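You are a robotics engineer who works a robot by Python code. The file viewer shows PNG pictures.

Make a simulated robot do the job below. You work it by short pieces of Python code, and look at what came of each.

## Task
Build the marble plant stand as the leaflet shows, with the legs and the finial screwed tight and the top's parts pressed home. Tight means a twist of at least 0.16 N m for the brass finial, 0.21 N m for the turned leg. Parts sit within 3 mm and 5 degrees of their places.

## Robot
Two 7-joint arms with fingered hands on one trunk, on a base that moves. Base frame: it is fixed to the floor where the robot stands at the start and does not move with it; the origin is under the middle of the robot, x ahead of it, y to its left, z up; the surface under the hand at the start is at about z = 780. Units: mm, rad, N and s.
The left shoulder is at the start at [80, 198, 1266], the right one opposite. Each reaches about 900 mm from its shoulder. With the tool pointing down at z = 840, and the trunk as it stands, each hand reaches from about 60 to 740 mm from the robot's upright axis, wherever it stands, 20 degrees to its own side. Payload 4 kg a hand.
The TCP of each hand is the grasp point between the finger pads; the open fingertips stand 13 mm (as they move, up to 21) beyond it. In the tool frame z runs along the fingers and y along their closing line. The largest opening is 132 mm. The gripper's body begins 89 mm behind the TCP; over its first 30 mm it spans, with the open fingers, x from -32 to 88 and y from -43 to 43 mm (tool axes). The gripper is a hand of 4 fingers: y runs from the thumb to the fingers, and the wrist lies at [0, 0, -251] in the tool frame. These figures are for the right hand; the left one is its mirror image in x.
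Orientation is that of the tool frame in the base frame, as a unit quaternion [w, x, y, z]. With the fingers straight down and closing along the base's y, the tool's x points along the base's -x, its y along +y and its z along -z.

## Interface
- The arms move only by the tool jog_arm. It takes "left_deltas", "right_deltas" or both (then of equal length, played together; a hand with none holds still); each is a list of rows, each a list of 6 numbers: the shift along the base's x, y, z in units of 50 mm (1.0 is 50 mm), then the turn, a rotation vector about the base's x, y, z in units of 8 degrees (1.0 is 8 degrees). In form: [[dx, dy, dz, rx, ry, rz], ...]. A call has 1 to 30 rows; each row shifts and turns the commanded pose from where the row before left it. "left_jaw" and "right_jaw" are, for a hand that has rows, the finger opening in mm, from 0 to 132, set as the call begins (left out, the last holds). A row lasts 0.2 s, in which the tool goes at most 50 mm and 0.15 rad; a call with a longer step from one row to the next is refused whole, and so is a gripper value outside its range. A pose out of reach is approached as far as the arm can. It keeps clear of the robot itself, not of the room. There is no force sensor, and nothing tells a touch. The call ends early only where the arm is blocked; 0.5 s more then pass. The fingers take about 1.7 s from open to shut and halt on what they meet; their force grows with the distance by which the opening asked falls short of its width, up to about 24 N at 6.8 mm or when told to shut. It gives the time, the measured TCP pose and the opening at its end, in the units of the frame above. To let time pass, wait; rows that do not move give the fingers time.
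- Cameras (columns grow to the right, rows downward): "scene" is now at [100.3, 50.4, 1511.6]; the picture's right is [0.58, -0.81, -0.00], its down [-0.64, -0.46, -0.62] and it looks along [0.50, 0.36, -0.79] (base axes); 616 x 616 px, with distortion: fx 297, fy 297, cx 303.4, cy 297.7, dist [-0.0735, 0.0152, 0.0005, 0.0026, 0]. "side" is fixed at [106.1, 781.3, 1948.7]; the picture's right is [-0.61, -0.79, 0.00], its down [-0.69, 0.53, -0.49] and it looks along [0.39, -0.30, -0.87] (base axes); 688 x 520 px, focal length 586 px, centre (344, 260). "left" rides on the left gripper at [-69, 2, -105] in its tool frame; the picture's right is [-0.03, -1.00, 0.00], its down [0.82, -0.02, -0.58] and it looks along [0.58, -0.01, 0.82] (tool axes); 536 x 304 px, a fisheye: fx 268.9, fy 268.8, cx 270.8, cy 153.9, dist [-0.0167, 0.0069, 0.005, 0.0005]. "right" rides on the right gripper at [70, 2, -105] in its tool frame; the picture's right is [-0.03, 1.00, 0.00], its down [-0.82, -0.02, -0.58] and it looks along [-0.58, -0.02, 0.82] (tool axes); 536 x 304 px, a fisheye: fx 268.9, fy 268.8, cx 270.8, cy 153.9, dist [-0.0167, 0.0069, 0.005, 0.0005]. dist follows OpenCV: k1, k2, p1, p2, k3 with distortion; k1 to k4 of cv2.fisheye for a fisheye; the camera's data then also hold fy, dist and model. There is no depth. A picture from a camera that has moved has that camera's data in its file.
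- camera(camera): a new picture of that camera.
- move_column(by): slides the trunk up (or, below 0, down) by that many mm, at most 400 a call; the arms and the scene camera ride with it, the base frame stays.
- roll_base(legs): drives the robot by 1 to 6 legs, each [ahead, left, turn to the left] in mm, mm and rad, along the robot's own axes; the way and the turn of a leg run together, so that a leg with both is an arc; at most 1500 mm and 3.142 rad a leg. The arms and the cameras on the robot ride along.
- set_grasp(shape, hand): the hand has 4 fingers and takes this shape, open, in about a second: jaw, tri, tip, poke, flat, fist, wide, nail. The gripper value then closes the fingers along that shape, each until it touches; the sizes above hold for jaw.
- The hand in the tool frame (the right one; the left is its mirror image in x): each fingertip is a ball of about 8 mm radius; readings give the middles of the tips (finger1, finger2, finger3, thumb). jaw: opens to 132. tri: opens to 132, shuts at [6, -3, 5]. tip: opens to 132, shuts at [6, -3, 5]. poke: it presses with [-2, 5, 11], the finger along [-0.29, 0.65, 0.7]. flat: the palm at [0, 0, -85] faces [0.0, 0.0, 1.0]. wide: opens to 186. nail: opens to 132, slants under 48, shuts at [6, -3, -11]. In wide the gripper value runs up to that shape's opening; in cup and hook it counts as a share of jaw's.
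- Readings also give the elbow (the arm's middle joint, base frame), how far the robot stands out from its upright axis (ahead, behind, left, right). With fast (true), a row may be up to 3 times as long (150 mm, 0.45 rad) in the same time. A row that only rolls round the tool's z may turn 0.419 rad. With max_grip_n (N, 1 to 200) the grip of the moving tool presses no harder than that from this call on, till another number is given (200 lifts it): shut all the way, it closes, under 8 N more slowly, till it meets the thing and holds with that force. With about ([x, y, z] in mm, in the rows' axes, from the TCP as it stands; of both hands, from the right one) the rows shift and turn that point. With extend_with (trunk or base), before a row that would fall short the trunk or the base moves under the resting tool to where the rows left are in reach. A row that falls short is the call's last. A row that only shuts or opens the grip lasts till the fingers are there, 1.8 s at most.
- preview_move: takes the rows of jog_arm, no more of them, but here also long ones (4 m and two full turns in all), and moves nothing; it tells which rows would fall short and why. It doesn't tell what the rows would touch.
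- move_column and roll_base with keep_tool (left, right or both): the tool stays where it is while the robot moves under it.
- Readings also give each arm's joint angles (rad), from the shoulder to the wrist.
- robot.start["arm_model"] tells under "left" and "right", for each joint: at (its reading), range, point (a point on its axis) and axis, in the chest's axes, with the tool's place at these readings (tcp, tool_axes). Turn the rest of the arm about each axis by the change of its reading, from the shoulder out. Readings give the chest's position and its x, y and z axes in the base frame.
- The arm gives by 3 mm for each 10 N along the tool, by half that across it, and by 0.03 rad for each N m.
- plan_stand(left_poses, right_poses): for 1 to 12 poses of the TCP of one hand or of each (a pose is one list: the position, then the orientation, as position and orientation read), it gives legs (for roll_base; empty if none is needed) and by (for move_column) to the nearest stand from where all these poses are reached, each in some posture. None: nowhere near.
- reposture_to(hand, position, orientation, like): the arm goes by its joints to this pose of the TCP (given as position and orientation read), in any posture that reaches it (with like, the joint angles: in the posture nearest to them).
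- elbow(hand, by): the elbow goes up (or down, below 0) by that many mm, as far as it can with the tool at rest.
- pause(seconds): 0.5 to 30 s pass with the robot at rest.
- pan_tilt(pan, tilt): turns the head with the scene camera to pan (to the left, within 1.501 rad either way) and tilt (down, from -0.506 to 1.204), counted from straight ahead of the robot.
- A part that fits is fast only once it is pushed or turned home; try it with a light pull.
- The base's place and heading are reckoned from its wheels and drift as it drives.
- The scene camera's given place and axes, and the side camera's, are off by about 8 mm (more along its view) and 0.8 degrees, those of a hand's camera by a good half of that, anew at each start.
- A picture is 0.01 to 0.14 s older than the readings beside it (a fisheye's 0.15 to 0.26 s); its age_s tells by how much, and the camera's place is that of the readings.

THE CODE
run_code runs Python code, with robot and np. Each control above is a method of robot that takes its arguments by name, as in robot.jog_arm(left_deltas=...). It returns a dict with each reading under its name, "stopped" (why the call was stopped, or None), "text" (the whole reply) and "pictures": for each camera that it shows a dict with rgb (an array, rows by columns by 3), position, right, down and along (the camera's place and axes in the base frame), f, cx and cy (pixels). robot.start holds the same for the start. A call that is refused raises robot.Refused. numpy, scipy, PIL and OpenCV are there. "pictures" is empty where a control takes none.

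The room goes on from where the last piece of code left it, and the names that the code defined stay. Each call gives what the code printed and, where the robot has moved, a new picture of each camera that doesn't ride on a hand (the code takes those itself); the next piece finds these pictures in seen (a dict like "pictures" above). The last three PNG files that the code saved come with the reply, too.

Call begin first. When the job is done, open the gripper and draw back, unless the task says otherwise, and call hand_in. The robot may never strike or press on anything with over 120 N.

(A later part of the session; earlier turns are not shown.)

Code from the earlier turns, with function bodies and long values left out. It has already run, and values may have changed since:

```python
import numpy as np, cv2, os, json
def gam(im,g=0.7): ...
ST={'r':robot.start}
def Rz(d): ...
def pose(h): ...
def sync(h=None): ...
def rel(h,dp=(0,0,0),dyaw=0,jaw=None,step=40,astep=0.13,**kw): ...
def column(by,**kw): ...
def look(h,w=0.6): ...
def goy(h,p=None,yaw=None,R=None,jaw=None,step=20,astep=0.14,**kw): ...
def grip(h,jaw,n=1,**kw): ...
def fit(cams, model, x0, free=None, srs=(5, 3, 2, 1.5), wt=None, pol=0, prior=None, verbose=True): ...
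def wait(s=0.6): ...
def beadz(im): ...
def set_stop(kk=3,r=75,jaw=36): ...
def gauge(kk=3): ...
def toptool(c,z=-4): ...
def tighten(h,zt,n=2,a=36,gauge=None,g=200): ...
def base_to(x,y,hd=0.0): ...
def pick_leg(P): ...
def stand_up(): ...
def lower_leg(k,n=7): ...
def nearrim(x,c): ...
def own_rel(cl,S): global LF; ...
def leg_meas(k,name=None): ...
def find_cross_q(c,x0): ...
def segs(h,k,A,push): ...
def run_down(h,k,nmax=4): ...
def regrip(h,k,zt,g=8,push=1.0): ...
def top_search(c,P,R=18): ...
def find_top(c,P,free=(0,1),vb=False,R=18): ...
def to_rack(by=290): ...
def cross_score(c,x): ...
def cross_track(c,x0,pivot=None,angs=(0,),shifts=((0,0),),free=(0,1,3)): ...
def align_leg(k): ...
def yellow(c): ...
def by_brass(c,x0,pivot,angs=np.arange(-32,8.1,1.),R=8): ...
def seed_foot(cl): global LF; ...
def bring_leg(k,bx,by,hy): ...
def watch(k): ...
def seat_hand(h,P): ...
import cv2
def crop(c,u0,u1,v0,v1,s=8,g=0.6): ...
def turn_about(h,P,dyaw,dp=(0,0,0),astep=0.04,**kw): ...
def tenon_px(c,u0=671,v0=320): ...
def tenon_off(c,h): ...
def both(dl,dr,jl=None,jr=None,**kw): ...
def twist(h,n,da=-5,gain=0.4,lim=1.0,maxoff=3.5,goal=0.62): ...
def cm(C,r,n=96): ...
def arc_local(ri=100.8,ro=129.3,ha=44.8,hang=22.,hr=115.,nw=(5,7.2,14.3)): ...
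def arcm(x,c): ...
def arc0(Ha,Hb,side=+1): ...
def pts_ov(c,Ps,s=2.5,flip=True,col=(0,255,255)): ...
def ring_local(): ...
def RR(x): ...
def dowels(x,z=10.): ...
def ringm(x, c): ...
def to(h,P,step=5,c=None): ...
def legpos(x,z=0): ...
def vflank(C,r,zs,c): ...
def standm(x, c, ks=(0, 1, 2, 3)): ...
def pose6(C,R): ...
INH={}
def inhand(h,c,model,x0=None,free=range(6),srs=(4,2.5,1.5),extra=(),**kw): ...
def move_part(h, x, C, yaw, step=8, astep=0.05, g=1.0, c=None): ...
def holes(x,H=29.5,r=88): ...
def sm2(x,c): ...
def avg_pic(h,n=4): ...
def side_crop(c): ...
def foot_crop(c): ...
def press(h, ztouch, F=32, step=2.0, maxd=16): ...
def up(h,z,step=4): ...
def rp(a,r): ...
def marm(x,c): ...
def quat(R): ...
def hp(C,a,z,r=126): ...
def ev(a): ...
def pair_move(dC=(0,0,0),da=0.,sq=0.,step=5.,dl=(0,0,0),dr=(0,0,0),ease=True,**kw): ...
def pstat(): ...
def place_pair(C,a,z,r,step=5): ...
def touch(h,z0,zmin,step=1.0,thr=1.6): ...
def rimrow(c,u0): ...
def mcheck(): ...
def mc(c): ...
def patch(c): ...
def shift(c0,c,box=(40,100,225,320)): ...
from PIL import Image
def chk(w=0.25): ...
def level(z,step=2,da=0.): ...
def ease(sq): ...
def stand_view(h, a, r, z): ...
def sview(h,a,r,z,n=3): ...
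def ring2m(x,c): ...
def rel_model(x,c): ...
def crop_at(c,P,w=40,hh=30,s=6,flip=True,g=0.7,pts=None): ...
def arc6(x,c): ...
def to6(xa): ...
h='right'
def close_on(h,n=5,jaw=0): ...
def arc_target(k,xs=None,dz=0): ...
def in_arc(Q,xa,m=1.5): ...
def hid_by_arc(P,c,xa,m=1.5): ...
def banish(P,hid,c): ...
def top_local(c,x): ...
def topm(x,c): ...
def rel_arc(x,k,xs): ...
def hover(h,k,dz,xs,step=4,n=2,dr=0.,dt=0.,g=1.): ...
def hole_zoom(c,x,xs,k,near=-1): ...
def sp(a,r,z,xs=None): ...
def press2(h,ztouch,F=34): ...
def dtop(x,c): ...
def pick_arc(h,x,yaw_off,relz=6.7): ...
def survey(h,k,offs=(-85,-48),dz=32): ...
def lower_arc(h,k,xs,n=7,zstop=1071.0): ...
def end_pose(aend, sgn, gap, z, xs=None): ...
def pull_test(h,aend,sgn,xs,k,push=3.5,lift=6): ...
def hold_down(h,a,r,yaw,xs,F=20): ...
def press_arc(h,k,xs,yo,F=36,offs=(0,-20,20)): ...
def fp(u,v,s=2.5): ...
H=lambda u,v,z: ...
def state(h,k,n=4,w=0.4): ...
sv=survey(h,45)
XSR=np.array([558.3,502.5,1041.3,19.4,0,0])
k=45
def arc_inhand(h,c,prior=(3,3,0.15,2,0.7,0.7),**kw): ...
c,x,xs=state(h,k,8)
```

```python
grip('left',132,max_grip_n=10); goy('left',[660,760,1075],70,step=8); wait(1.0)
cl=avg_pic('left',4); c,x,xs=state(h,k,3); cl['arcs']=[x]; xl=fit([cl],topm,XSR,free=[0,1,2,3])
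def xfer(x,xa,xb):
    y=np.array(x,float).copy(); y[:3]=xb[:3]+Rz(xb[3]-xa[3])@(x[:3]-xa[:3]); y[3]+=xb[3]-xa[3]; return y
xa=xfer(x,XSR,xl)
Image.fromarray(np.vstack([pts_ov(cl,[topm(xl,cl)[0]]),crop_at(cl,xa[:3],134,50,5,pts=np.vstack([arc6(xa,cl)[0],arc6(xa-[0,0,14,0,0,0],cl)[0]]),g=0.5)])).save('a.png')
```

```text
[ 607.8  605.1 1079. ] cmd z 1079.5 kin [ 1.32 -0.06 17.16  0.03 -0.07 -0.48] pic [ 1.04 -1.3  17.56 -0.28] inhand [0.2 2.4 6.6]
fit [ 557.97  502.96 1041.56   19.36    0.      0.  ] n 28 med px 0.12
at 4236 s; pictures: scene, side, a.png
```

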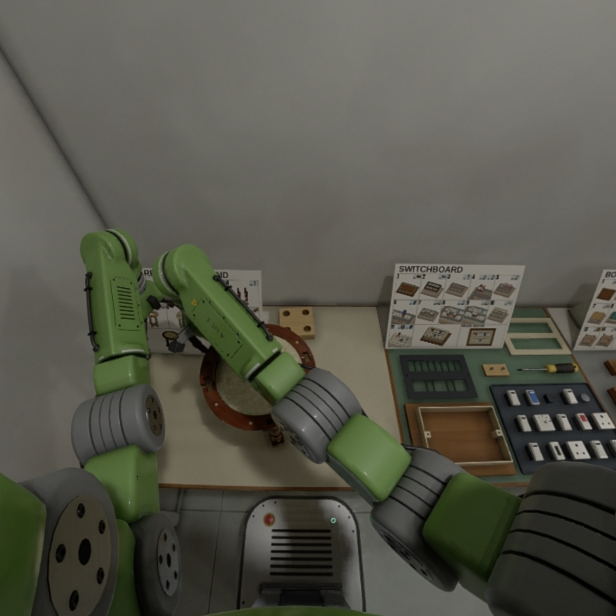

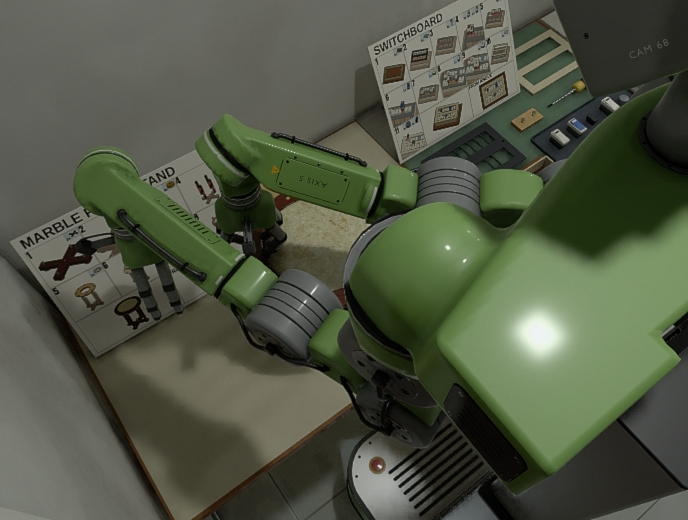

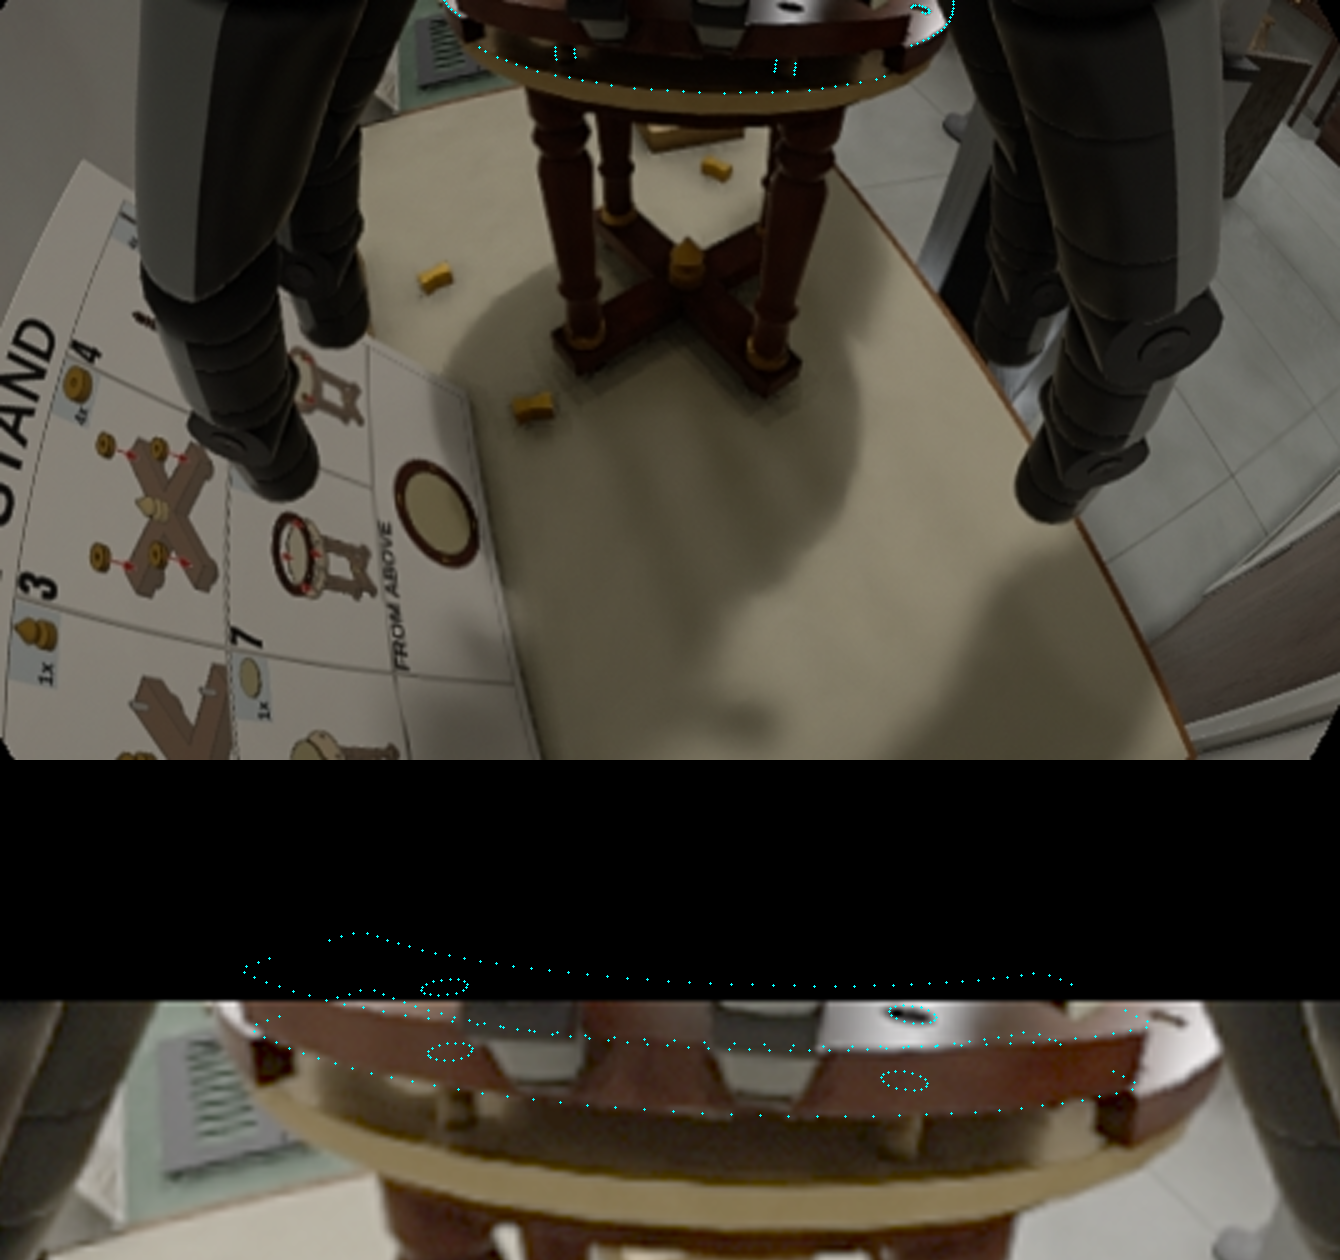

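```python
a=XSR[3]+k; er,et=ev(a),ev(a+90)
goy('left',[655,748,1095],70,step=6)
rel(h,0.8*et-0.3*er+[0,0,-1.5],step=0.5); c,x,xs=state(h,k)
def lview(x):
    cl=avg_pic('left',4); cl['arcs']=[x]; xl=fit([cl],topm,XSR,free=[0,1,2,3],prior=(1,1,1,0.3),verbose=False); xa=xfer(x,XSR,xl); T=np.r_[arc_target(k,xl,xa[2]-xl[2]-14),0,0]
    return crop_at(cl,T[:3]-[0,0,10],110,30,6,pts=np.vstack([arc6(T,cl)[0],dowels(xl,0)]),g=0.5)
i1=lview(x)
rel(h,[0,0,-1.5],step=0.5); c,x,xs=state(h,k); i2=lview(x)
rel(h,[0,0,-1.2],step=0.5); c,x,xs=state(h,k); i3=lview(x)
Image.fromarray(np.vstack([i1,i2,i3])).save('a.png')
```

```text
[ 606.6  605.6 1078.4] cmd z 1078.0 kin [ 1.21  1.44 16.6   0.25 -0.48  0.39] pic [ 0.94  0.54 15.32  0.09] inhand [0.5 2.3 6.6]
[ 606.1  604.9 1076.8] cmd z 1076.5 kin [ 0.44  1.24 14.93  0.09 -0.07  0.48] pic [ 0.24 -0.35 14.45  0.02] inhand [0.2 2.4 6.6]
[ 605.7  605.6 1075.7] cmd z 1075.3 kin [ 1.02  1.8  13.74 -0.16 -0.02  1.04] pic [-0.67 -1.91 12.59 -0.69] inhand [-0.   2.5  6.7]
at 4243 s; pictures: scene, side, a.png
```

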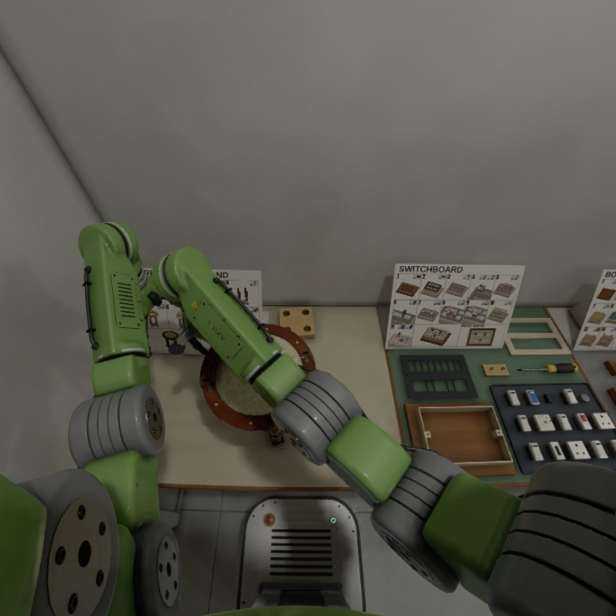

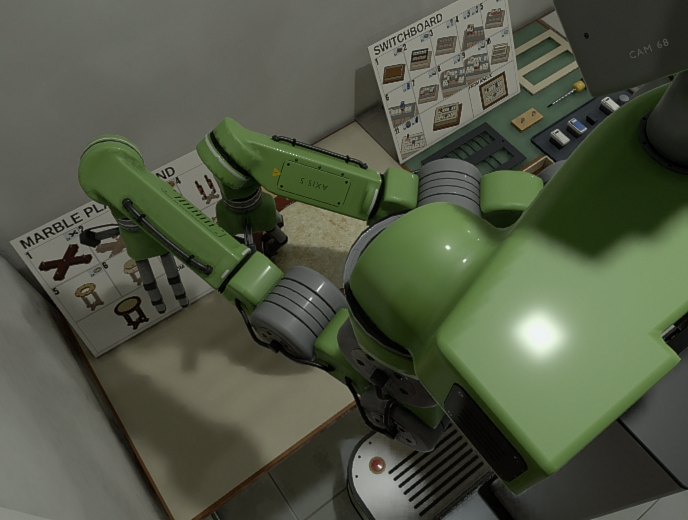

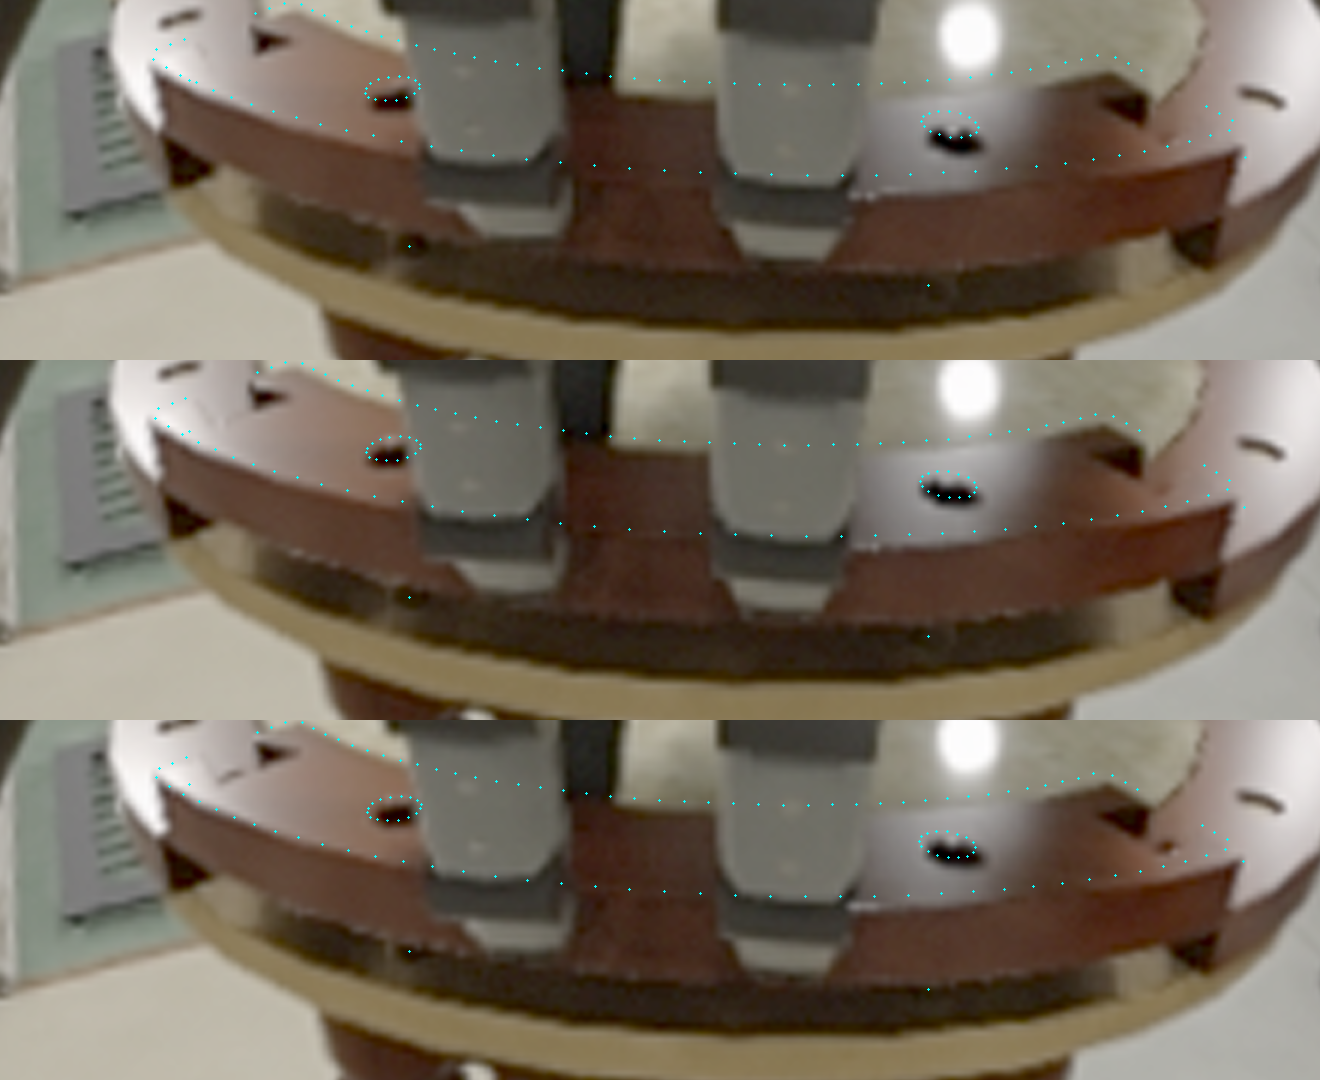

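```python
rel(h,-0.6*er-0.3*et,step=0.4); c,x,xs=state(h,k); ims=[lview(x)]
for i in range(2):
    rel(h,[0,0,-1.2],step=0.5); c,x,xs=state(h,k); ims.append(lview(x))
Image.fromarray(np.vstack(ims)).save('a.png')
c=avg_pic(h,12); Image.fromarray(np.vstack([pts_ov(c,[arc6(x,c)[0]])[:,188:],hole_zoom(c,x,XSR,k,near=1)])).save('b.png')
```

```text
[ 605.6  604.9 1075.1] cmd z 1075.3 kin [ 0.19  1.96 13.11 -0.01 -0.01  1.01] pic [-0.15 -0.57 13.14 -0.28] inhand [0.4 2.3 6.7]
[ 606.6  604.6 1075. ] cmd z 1074.1 kin [ 0.34  0.84 12.98  0.08  0.08  0.53] pic [ 0.03 -0.5  12.29 -0.16] inhand [0.3 2.3 6.7]
[ 606.7  604.2 1072.8] cmd z 1072.9 kin [-0.05  0.74 10.83  0.17 -0.51  1.71] pic [ 0.17 -0.55 11.26 -0.12] inhand [0.5 2.3 6.7]
at 4247 s; pictures: scene, side, a.png, b.png
```

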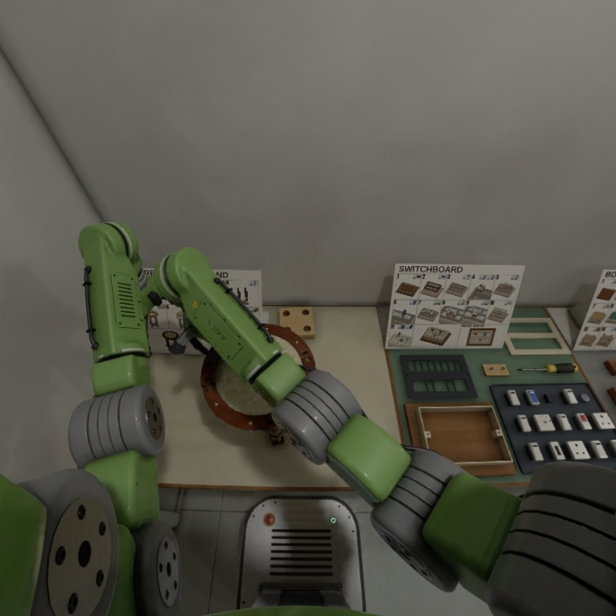

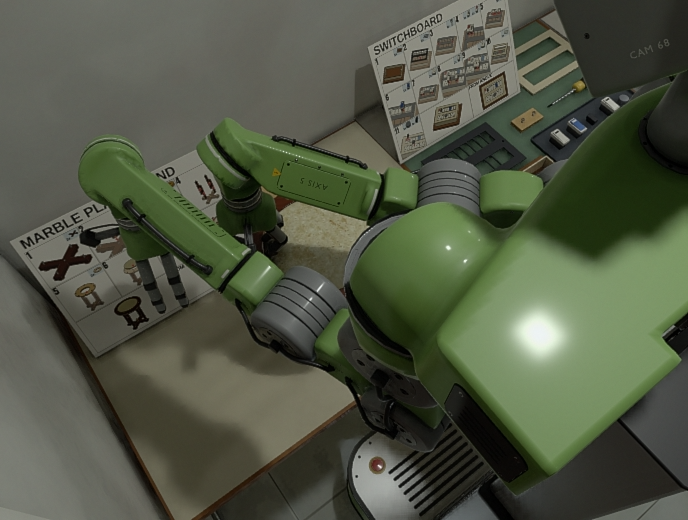

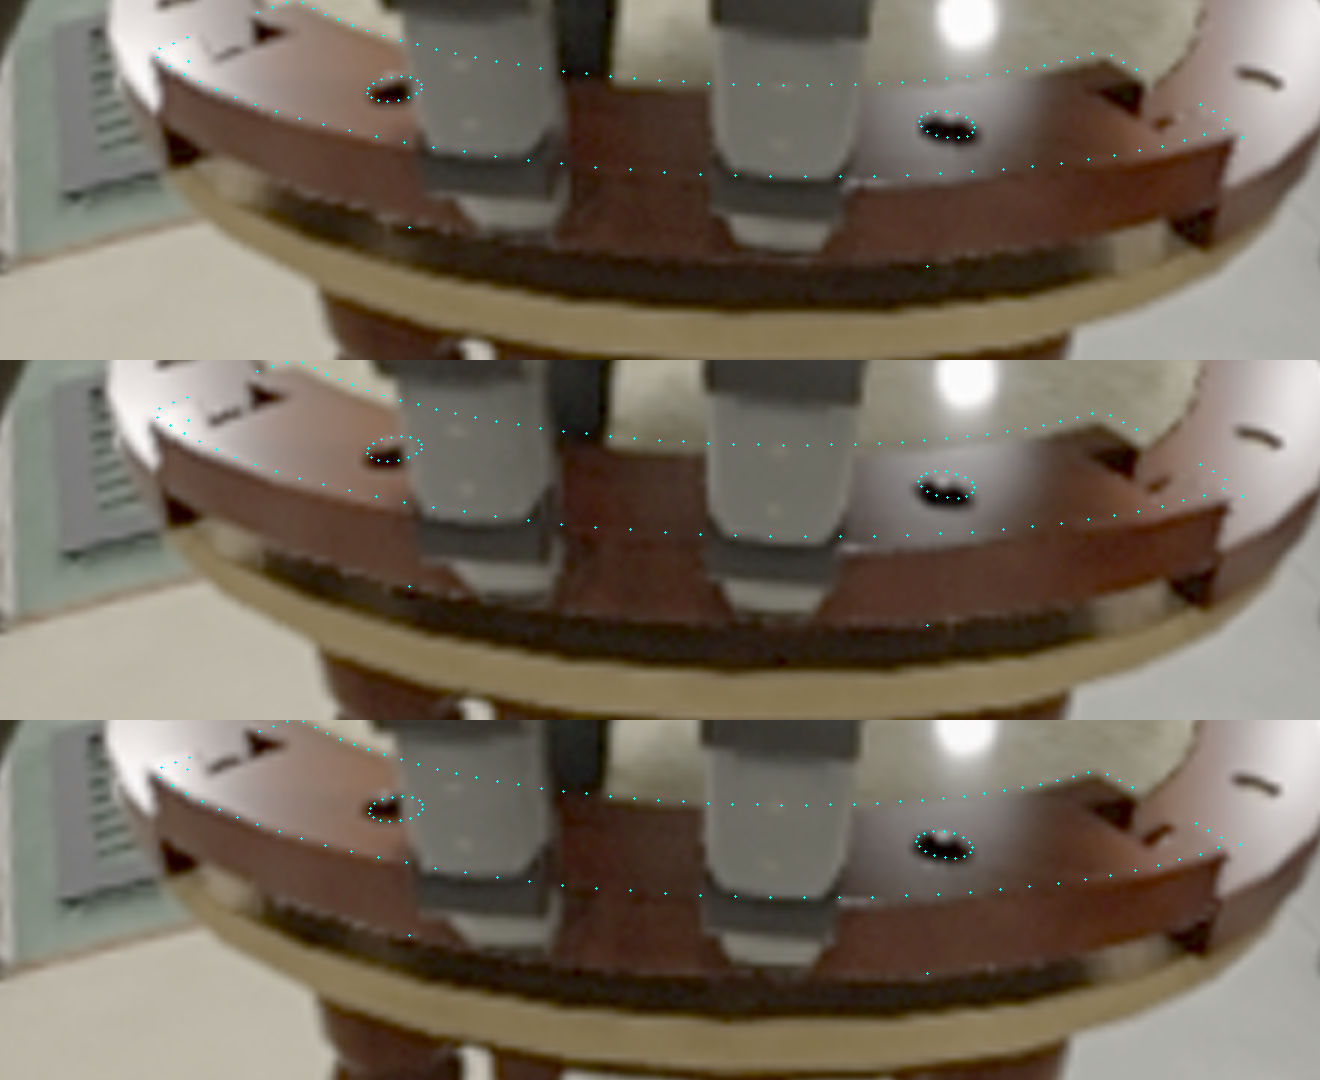

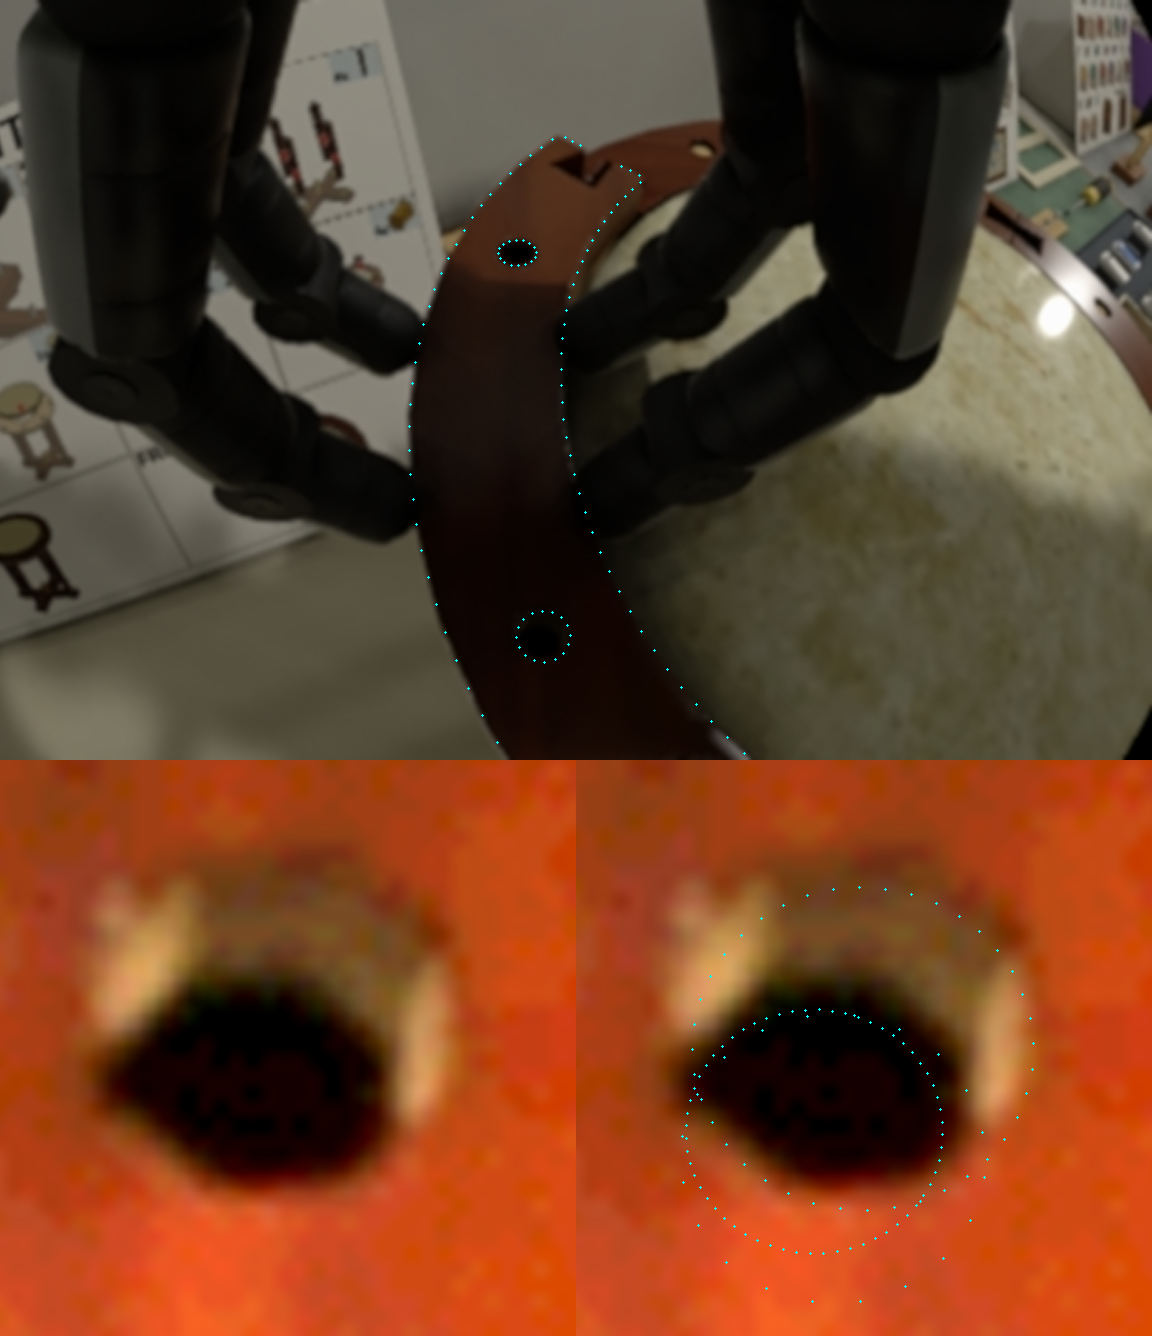

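```python
ims=[]
for i in range(2):
    rel(h,[0,0,-1.2],step=0.5); c,x,xs=state(h,k); ims.append(lview(x))
rel(h,[0,0,0.5],step=0.5); wait(0.3)
grip(h,35,max_grip_n=5); wait(1.0); c=avg_pic(h,4); print(ST['r']['right_width'])
x0=np.r_[arc_target(k,XSR),0,0]; ims.append(lview(x0))
Image.fromarray(np.vstack(ims)).save('a.png'); Image.fromarray(pts_ov(c,[arc6(x0,c)[0]])).save('b.png')
```

```text
[ 605.8  604.1 1072.9] cmd z 1071.7 kin [-2.22  8.56 10.94  4.33 -4.71 -5.28] pic [-2.57  6.59 10.16  4.09] inhand [7.5 0.7 6.6]
[ 605.9  604.5 1073. ] cmd z 1070.5 kin [-0.9  11.37 11.04  4.43 -5.89 -4.36] pic [ 0.6  16.68 12.03  5.57] inhand [10.2  1.6  6.6]
35.3
at 4253 s; pictures: scene, side, a.png, b.png
```

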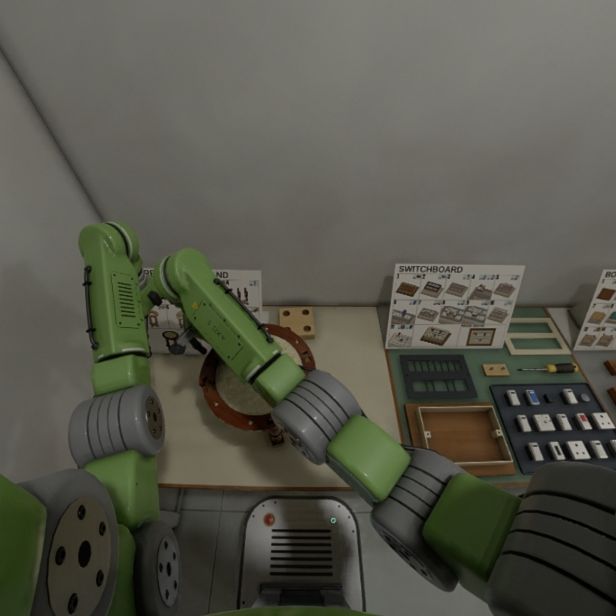

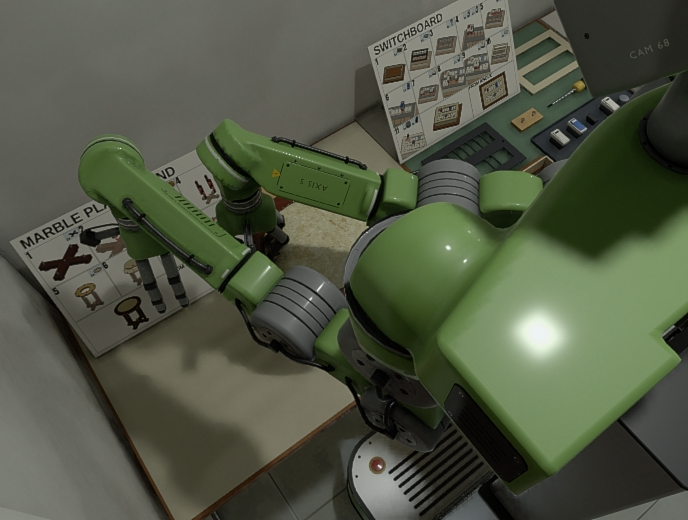

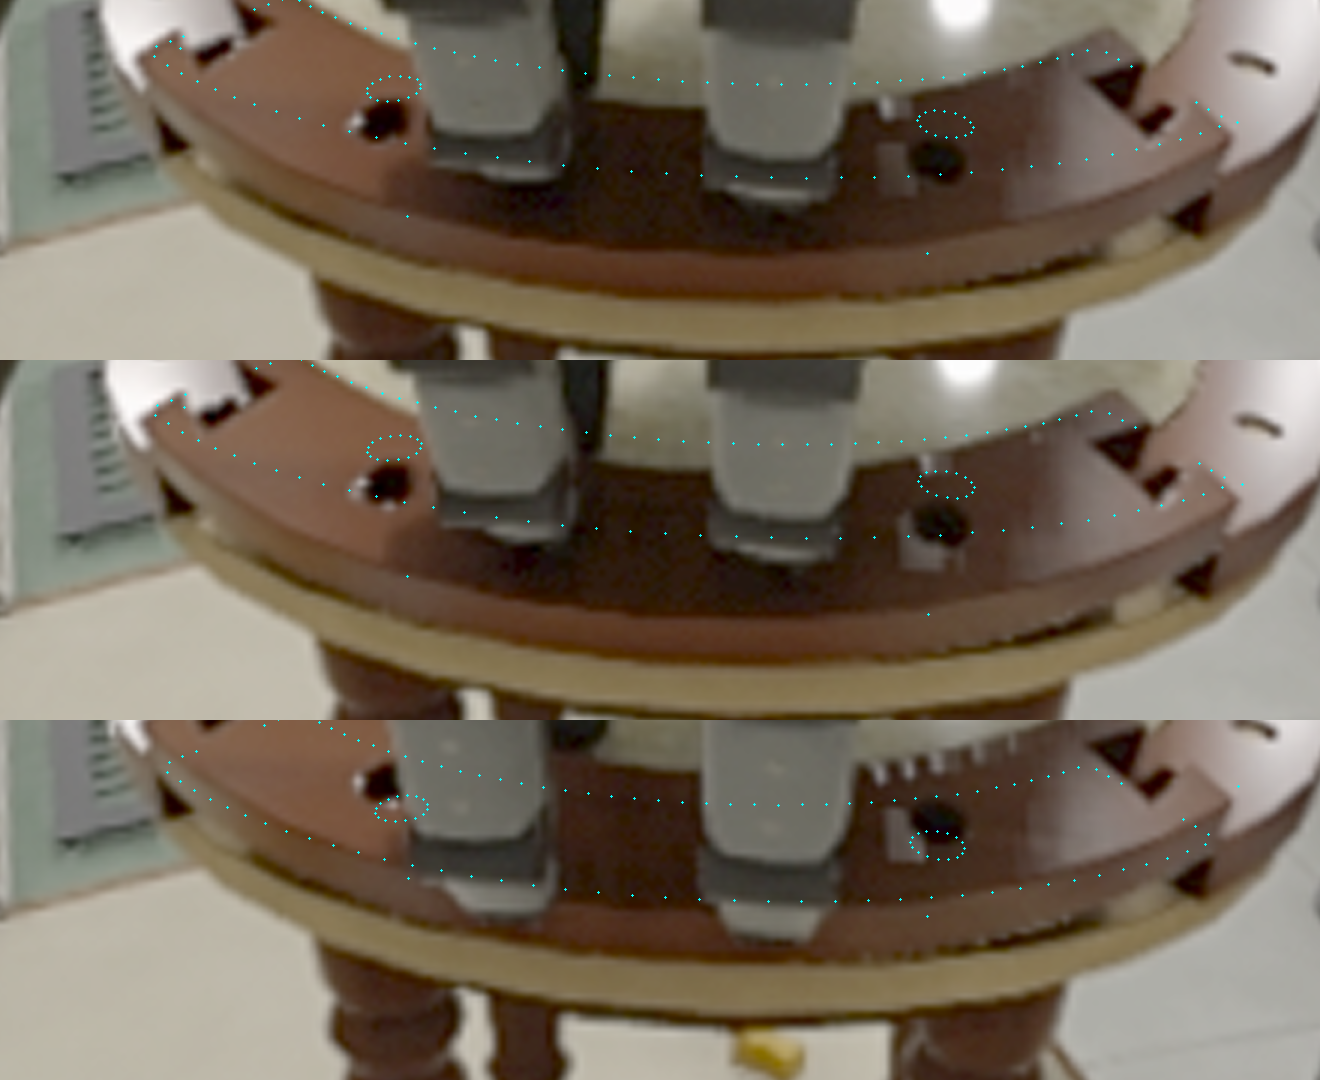

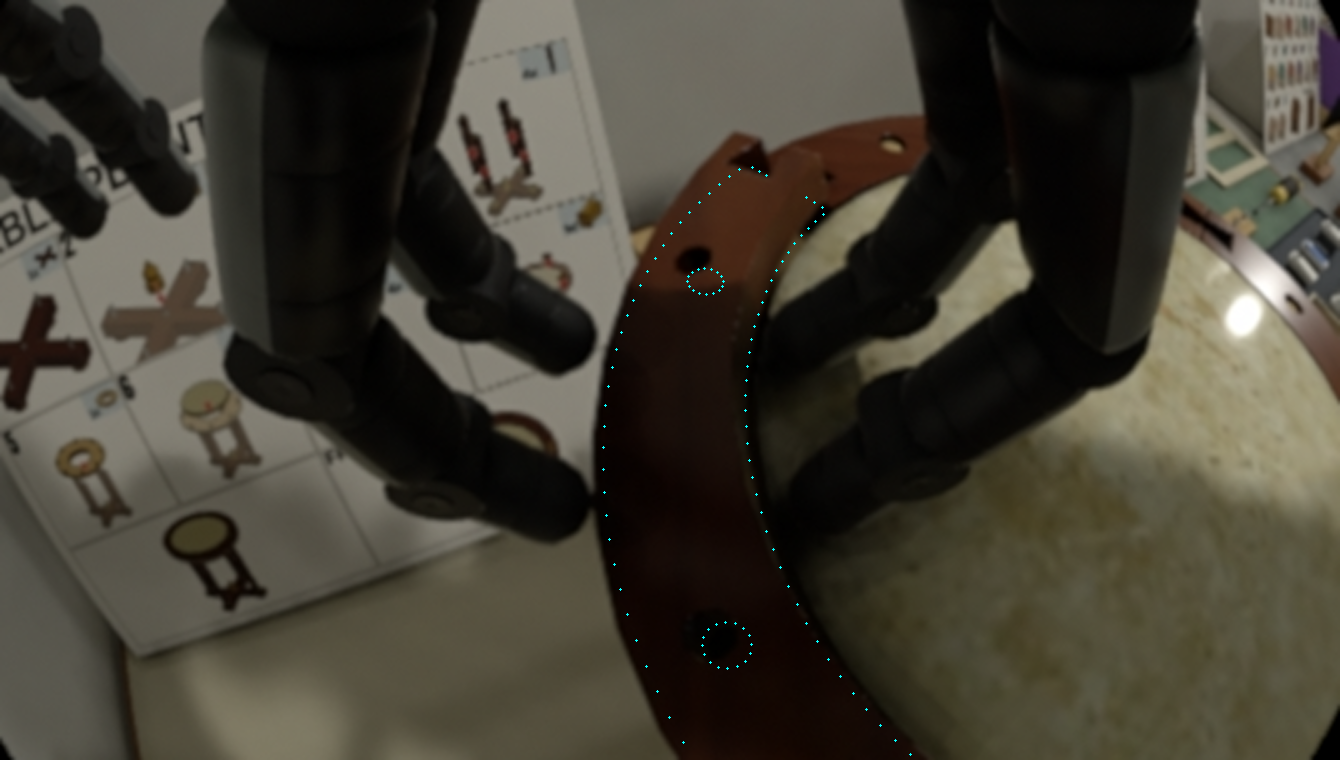

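```python
up(h,1085,step=2); grip(h,132,max_grip_n=10); up(h,1100); wait(0.8)
c=avg_pic(h,4); cl=avg_pic('left',4)
x0=np.r_[arc_target(k,XSR,3),0,0]; rv=14*et; x0[4:]=rv[:2]
xx=fit([c,cl],arc6,x0,srs=(6,4,2.5,1.5)); print(rel_arc(xx,k,XSR))
Image.fromarray(np.vstack([pts_ov(c,[arc6(xx,c)[0]]),crop_at(cl,xx[:3],111,35,6,g=0.5)[:,:1340] if False else cv2.resize(crop_at(cl,xx[:3],110,35,6,g=0.5),(1340,426))])).save('a.png')
```

```text
fit [ 607.23  609.72 1059.99   64.54  -16.47    8.65] n 107 med px 0.21
[ 2.83  2.2   4.69  0.14  0.68 18.6 ]
at 4259 s; pictures: scene, side, a.png
```

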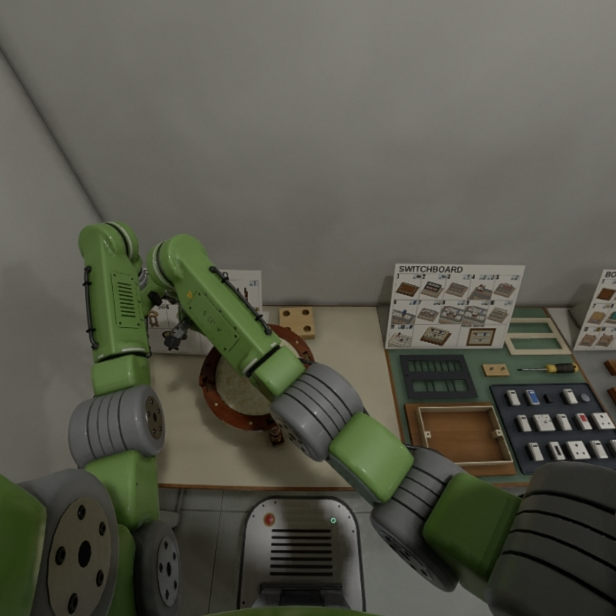

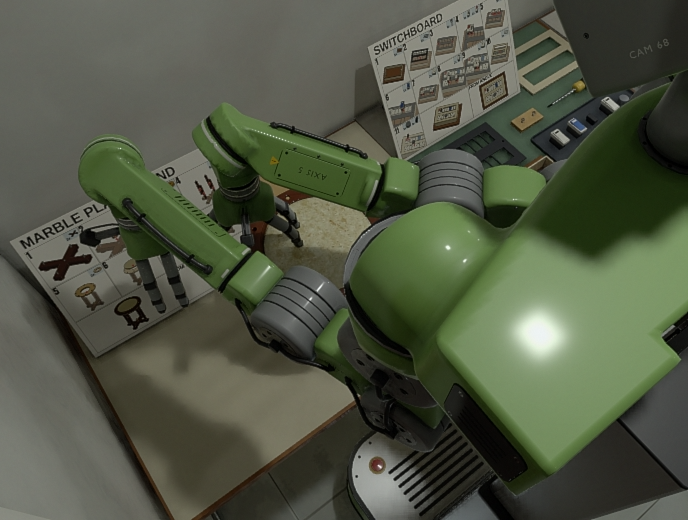

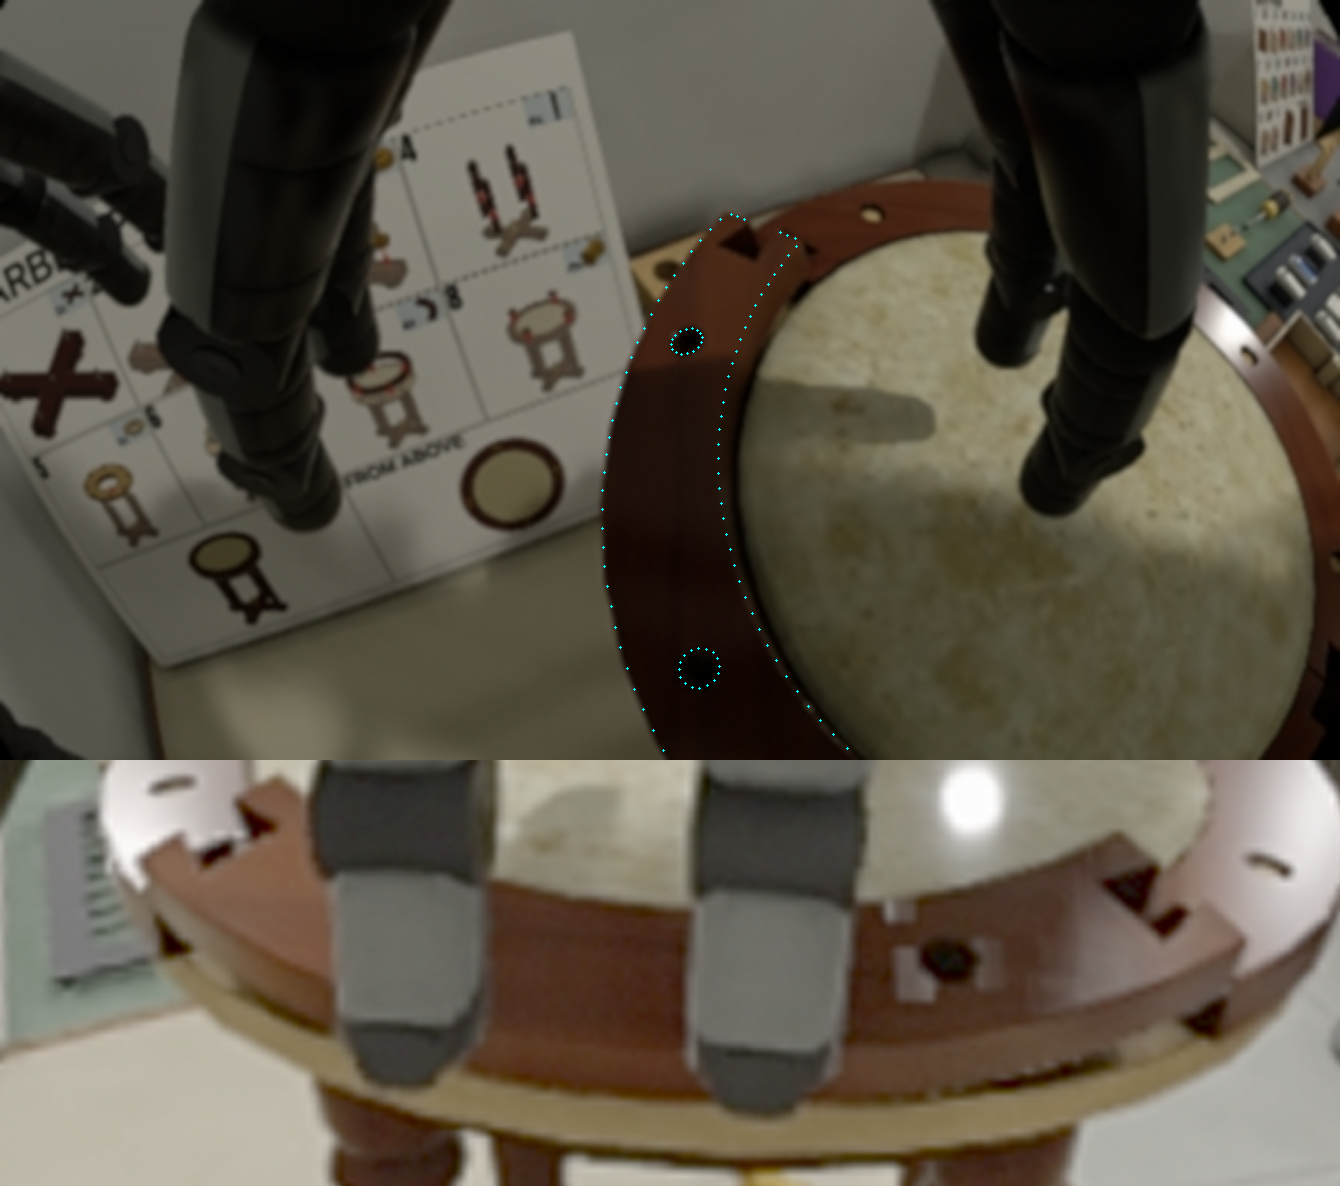

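```python
goy('left',[630,790,1105],100,step=10)
up(h,1112)
def cam_over(h,Q,yaw,z,ahead=28):
    cd=ev(yaw if h=='left' else yaw+180); return np.array([Q[0],Q[1],z])+(ahead-70)*cd
J0,J90=sp(0,115,1060),sp(90,115,1060)
goy(h,cam_over(h,J90,-26,1110),-26,step=8); wait(0.6); ca=avg_pic(h,6)
goy(h,cam_over(h,J0,-26,1110),-26,step=8); wait(0.6); cb=avg_pic(h,6)
for cc in (ca,cb):
    cc['arcs']=[xx]; cc['xs']=fit([cc],topm,XSR,free=[0,1,2,3]); x2=fit([cc],arc6,xx,srs=(3,2,1.5),prior=(2,2,1,1,1,1)); print(rel_arc(x2,k,cc['xs']))
Image.fromarray(np.hstack([crop_at(ca,J90,42,42,8,g=0.45),crop_at(cb,J0,42,42,8,g=0.45)])).save('a.png')
Image.fromarray(np.vstack([gam(pts_ov(ca,[]),0.6),gam(pts_ov(cb,[]),0.6)])).save('b.png')
```

```text
fit [ 557.67  501.8  1041.33   19.47    0.      0.  ] n 154 med px 0.18
fit [ 609.07  608.74 1059.46   63.98  -16.54    7.76] n 104 med px 0.17
[ 3.65 -0.3   4.13 -0.5  -0.12 18.27]
fit [ 558.22  501.88 1040.91   19.63    0.      0.  ] n 130 med px 0.24
fit [ 606.95  608.25 1060.08   64.71  -16.67   -1.43] n 19 med px 0.10
[ 1.98  1.55  5.17  0.08 -8.44 14.45]
at 4268 s; pictures: scene, side, a.png, b.png
```

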